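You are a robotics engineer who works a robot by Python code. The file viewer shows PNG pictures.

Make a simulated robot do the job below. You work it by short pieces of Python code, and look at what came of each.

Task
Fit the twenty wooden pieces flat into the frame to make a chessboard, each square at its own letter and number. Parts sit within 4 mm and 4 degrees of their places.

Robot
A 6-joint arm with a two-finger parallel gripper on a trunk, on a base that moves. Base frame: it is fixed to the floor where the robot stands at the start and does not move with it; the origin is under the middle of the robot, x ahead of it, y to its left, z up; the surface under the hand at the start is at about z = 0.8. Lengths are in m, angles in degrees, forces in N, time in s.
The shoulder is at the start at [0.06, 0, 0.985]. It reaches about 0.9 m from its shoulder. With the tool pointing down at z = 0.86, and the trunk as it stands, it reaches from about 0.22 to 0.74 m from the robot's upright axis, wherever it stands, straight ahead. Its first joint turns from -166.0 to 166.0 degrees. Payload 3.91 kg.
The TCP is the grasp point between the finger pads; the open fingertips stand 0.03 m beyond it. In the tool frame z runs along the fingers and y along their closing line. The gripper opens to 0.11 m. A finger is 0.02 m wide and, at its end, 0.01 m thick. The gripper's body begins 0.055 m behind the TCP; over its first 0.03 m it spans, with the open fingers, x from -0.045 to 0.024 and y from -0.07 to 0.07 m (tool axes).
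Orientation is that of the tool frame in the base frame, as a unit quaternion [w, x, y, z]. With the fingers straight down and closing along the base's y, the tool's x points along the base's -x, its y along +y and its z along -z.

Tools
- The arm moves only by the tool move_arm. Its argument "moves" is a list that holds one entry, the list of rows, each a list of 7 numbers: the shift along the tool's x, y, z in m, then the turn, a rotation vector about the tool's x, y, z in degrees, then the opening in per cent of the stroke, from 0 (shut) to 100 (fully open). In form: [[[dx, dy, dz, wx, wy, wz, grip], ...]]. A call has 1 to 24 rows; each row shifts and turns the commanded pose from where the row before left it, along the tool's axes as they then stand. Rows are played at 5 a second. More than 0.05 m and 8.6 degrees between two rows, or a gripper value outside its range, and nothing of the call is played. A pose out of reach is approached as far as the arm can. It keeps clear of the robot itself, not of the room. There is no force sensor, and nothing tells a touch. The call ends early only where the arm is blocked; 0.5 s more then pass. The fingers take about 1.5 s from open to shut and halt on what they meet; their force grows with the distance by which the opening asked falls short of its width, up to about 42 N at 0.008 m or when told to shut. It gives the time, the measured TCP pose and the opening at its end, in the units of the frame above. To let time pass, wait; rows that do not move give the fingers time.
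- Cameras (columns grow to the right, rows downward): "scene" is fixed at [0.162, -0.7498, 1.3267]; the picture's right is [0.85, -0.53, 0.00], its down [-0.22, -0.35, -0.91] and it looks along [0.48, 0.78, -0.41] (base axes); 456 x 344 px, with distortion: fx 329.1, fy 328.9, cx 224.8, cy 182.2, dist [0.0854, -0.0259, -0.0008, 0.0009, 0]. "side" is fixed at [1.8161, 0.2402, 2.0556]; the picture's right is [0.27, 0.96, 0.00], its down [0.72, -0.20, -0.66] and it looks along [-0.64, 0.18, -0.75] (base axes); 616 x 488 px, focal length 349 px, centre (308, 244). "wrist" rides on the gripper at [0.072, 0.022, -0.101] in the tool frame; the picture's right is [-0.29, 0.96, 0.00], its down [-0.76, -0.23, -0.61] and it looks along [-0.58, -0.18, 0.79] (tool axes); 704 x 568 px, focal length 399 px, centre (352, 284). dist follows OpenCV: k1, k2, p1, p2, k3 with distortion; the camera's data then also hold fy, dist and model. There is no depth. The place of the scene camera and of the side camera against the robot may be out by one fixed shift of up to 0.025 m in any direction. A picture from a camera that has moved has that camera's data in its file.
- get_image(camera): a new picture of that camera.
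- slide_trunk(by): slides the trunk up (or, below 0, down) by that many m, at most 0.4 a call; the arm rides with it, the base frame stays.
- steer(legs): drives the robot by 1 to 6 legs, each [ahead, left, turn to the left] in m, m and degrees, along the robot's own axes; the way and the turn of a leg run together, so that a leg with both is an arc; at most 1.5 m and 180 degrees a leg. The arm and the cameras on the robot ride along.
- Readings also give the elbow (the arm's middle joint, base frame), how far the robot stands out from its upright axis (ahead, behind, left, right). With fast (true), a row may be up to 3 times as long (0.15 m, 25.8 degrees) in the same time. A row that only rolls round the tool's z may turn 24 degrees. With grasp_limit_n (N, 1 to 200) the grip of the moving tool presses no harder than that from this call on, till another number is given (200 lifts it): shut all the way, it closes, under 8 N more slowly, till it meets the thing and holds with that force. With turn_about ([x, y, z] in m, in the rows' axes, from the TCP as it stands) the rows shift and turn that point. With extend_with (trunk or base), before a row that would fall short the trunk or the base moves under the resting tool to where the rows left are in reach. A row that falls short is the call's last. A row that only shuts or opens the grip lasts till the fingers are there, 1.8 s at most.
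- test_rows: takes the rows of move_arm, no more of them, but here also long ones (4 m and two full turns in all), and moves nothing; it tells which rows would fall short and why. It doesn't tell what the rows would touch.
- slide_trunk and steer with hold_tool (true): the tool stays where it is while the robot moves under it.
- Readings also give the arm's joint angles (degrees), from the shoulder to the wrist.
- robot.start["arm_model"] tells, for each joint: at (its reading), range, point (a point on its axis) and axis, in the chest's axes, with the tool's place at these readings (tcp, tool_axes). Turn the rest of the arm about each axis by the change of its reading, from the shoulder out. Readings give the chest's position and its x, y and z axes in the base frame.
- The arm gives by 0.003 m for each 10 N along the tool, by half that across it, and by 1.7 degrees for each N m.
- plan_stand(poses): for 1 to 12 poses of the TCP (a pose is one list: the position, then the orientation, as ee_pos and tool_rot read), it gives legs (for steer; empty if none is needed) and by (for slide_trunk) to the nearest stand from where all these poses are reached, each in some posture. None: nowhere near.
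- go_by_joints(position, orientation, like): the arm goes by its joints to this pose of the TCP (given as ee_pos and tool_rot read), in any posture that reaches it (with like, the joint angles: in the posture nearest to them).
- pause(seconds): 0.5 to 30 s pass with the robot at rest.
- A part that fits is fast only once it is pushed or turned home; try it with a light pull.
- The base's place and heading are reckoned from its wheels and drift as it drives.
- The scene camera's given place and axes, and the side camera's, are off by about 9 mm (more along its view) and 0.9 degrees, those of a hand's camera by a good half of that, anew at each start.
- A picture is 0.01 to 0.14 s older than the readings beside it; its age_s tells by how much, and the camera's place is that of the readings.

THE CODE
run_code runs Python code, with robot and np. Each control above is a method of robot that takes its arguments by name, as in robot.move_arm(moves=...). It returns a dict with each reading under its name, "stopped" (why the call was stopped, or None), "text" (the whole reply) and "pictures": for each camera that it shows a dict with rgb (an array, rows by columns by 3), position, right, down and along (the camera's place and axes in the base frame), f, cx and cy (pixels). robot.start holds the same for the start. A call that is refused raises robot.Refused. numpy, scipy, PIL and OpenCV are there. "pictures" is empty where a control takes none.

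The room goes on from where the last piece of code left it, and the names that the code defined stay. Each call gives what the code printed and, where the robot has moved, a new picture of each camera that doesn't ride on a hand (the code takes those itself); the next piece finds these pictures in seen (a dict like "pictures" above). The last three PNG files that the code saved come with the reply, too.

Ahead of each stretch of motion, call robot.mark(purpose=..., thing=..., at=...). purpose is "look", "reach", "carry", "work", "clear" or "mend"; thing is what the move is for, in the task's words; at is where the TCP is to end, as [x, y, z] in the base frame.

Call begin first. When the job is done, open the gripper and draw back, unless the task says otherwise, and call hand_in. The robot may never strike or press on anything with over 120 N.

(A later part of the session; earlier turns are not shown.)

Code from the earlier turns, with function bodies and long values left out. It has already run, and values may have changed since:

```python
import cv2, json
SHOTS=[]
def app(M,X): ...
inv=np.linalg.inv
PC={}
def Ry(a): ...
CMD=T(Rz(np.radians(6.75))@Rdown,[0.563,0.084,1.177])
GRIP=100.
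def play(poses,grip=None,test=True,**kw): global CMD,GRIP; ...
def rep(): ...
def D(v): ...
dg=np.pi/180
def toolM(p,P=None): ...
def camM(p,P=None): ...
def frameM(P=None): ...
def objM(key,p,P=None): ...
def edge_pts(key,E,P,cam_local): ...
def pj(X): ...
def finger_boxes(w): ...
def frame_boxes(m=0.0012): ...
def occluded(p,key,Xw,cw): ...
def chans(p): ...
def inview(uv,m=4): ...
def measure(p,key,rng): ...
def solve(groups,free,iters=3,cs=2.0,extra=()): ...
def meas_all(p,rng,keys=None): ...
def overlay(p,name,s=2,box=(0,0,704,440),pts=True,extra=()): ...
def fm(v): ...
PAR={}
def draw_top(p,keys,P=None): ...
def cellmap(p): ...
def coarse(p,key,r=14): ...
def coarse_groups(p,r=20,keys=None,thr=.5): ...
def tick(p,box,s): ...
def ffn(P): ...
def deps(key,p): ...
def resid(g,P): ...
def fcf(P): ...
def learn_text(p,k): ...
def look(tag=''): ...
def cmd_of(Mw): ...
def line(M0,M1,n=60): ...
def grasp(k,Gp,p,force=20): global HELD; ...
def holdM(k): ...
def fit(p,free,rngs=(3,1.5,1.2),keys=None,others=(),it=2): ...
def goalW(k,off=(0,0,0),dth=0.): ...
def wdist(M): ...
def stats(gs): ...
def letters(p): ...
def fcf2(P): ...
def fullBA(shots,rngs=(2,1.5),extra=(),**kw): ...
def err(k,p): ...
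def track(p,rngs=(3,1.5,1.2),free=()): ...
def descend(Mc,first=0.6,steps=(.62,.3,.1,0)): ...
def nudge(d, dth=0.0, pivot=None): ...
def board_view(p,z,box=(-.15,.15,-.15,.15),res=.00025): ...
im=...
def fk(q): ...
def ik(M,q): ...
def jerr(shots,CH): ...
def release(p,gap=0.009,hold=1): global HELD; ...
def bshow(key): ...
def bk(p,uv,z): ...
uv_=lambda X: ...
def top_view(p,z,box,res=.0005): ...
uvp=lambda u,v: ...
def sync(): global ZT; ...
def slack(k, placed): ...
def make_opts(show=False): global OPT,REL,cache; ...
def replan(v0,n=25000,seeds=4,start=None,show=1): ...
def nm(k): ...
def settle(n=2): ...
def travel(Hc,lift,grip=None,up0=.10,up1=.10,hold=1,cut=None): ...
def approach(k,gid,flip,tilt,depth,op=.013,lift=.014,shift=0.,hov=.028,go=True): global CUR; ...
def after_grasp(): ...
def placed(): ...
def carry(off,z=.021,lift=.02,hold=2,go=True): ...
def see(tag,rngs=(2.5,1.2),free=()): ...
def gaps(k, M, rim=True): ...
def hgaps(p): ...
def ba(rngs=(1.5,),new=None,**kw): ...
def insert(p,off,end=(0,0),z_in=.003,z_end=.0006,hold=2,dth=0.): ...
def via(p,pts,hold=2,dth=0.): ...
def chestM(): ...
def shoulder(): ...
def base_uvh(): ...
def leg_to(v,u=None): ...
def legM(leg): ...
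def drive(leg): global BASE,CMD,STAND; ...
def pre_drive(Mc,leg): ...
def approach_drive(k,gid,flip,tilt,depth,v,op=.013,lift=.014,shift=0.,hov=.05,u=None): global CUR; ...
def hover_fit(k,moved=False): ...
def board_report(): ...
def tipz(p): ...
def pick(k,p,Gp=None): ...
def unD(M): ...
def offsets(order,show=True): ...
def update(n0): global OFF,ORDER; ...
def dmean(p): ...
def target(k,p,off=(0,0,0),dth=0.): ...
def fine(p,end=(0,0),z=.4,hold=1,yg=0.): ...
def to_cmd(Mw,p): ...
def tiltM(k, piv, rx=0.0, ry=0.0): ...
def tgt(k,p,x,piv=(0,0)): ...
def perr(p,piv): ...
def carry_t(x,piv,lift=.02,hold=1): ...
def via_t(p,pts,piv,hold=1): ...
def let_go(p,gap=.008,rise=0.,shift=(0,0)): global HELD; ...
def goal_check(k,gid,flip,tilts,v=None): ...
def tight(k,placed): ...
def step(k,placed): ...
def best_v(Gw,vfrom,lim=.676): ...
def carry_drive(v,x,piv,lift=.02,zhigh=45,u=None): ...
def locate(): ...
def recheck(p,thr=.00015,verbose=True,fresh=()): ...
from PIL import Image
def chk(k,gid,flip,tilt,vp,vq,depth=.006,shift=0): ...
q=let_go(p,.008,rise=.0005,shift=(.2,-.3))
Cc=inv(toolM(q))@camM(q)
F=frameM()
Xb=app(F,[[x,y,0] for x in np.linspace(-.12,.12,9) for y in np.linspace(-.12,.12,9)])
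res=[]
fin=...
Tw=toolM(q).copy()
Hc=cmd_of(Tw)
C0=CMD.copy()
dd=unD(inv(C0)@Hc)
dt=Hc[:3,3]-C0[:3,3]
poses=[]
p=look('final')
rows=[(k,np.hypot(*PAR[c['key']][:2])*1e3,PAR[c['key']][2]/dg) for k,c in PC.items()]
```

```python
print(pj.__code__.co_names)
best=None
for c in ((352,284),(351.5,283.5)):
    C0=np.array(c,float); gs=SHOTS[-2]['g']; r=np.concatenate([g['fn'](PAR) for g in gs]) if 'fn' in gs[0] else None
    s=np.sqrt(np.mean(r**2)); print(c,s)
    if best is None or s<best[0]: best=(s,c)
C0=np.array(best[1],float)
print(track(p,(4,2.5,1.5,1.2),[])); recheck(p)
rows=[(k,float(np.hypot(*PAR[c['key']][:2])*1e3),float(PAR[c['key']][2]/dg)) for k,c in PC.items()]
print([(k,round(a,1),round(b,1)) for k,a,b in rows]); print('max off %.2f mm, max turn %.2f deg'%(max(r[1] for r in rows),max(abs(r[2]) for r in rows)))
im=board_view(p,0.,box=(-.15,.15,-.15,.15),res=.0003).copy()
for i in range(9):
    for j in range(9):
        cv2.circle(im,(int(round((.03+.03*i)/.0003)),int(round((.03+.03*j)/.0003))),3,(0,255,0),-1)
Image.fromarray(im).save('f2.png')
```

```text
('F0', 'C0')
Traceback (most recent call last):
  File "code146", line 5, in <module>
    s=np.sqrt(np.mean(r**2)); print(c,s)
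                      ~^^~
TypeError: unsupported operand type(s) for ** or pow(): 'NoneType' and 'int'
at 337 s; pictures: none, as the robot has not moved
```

```python
s0=SHOTS[-2]; best=None
for c in ((352,284),(351.5,283.5)):
    C0=np.array(c,float); gs=meas_all(s0,1.5)
    r=np.concatenate([np.sum((pj(app(inv(camM(s0))@objM(g['key'],s0),edge_pts(g['key'],g['E'],PAR,None)))-g['uv'])*g['n'],1) for g in s0['g'] if g['key'][0]=='b']) if {'uv','n'}<=set(s0['g'][0]) else None
    print(c,list(s0['g'][0].keys()),None if r is None else np.sqrt(np.mean(r**2)))
    if r is not None and (best is None or np.mean(r**2)<best[0]): best=(np.mean(r**2),c)
C0=np.array(best[1] if best else (351.5,283.5),float); print('centre',C0)
print(track(p,(4,2.5,1.5,1.2),[])); recheck(p)
rows=[(k,float(np.hypot(*PAR[c['key']][:2])*1e3),float(PAR[c['key']][2]/dg)) for k,c in PC.items()]
print([(k,round(a,1),round(b,1)) for k,a,b in rows]); print('max off %.2f mm, max turn %.2f deg'%(max(r[1] for r in rows),max(abs(r[2]) for r in rows)))
im=board_view(p,0.,box=(-.15,.15,-.15,.15),res=.0003).copy()
for i in range(9):
    for j in range(9):
        cv2.circle(im,(int(round((.03+.03*i)/.0003)),int(round((.03+.03*j)/.0003))),3,(0,255,0),-1)
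Image.fromarray(im).save('f2.png')
```

```text
(352, 284) ['p', 'key', 'E', 'uv', 'nn', 'sig', 'bs', 'deps', 'n0'] None
(351.5, 283.5) ['p', 'key', 'E', 'uv', 'nn', 'sig', 'bs', 'deps', 'n0'] None
centre [351.5 283.5]
0:n312 -0.01/0.10 1:n402 0.15/0.28 12:n264 -0.40/0.60 L:n16 0.15
moved C1 0.47 mm: [-0.5  -0.43 -0.34] -> [-0.41  0.08 -0.35]
0:n312 -0.01/0.10 1:n403 0.15/0.31 12:n264 -0.40/0.59 L:n16 0.16
[('A1', 0.8, -0.1), ('G1', 0.4, -0.1), ('B7', 1.5, -0.2), ('E7', 1.0, 1.5), ('C1', 0.4, -0.4), ('A3', 1.1, -0.1), ('B2', 1.0, 0.1), ('C3', 1.6, -0.0), ('B4', 1.7, 0.0), ('H5', 1.0, 0.1), ('F3', 1.0, 0.0), ('D7', 1.0, -0.2), ('A7', 0.7, -0.0), ('A5', 1.6, 0.0), ('F1', 1.2, -0.2), ('G5', 1.4, 0.0), ('F6', 0.7, 0.3), ('G8', 0.6, -0.1), ('D5', 2.0, 0.2), ('H2', 1.9, 0.0)]
max off 1.97 mm, max turn 1.52 deg
at 337 s; pictures: f2.png
```

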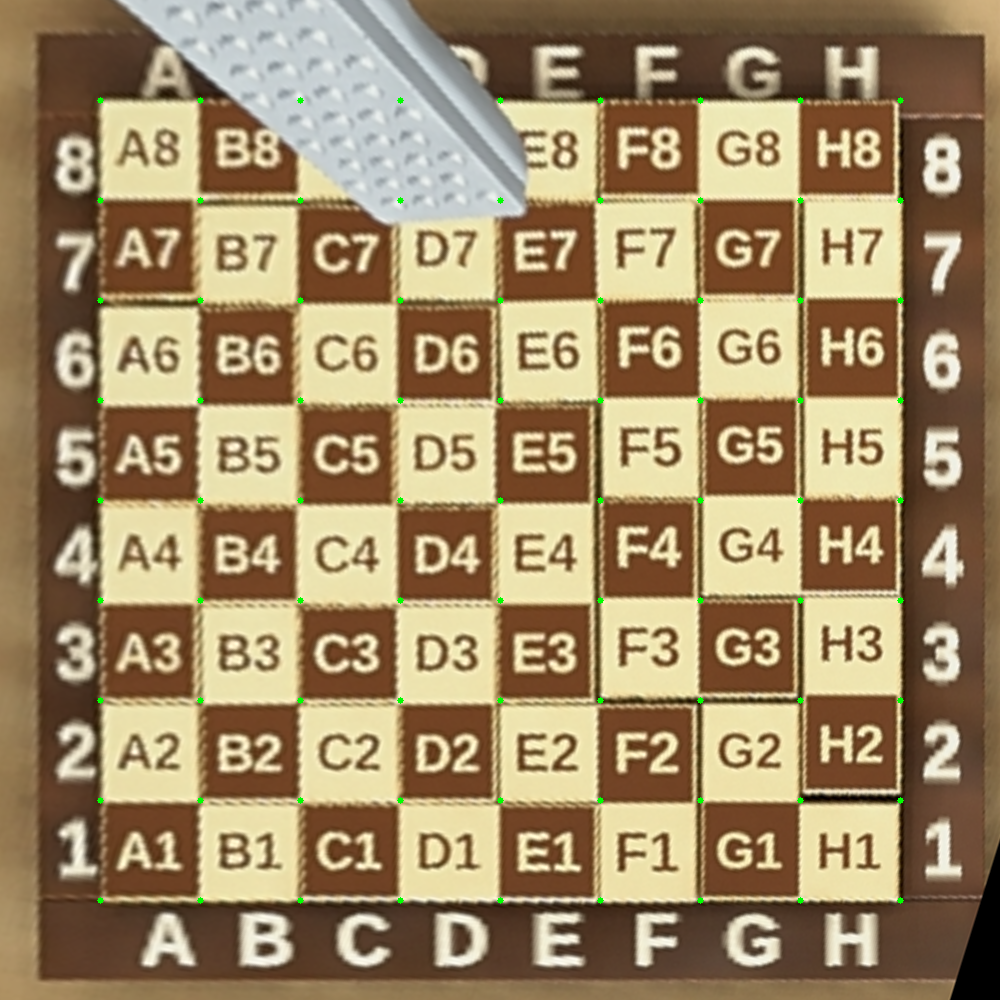

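Request:
hand_in()

```text
Handed in.
```

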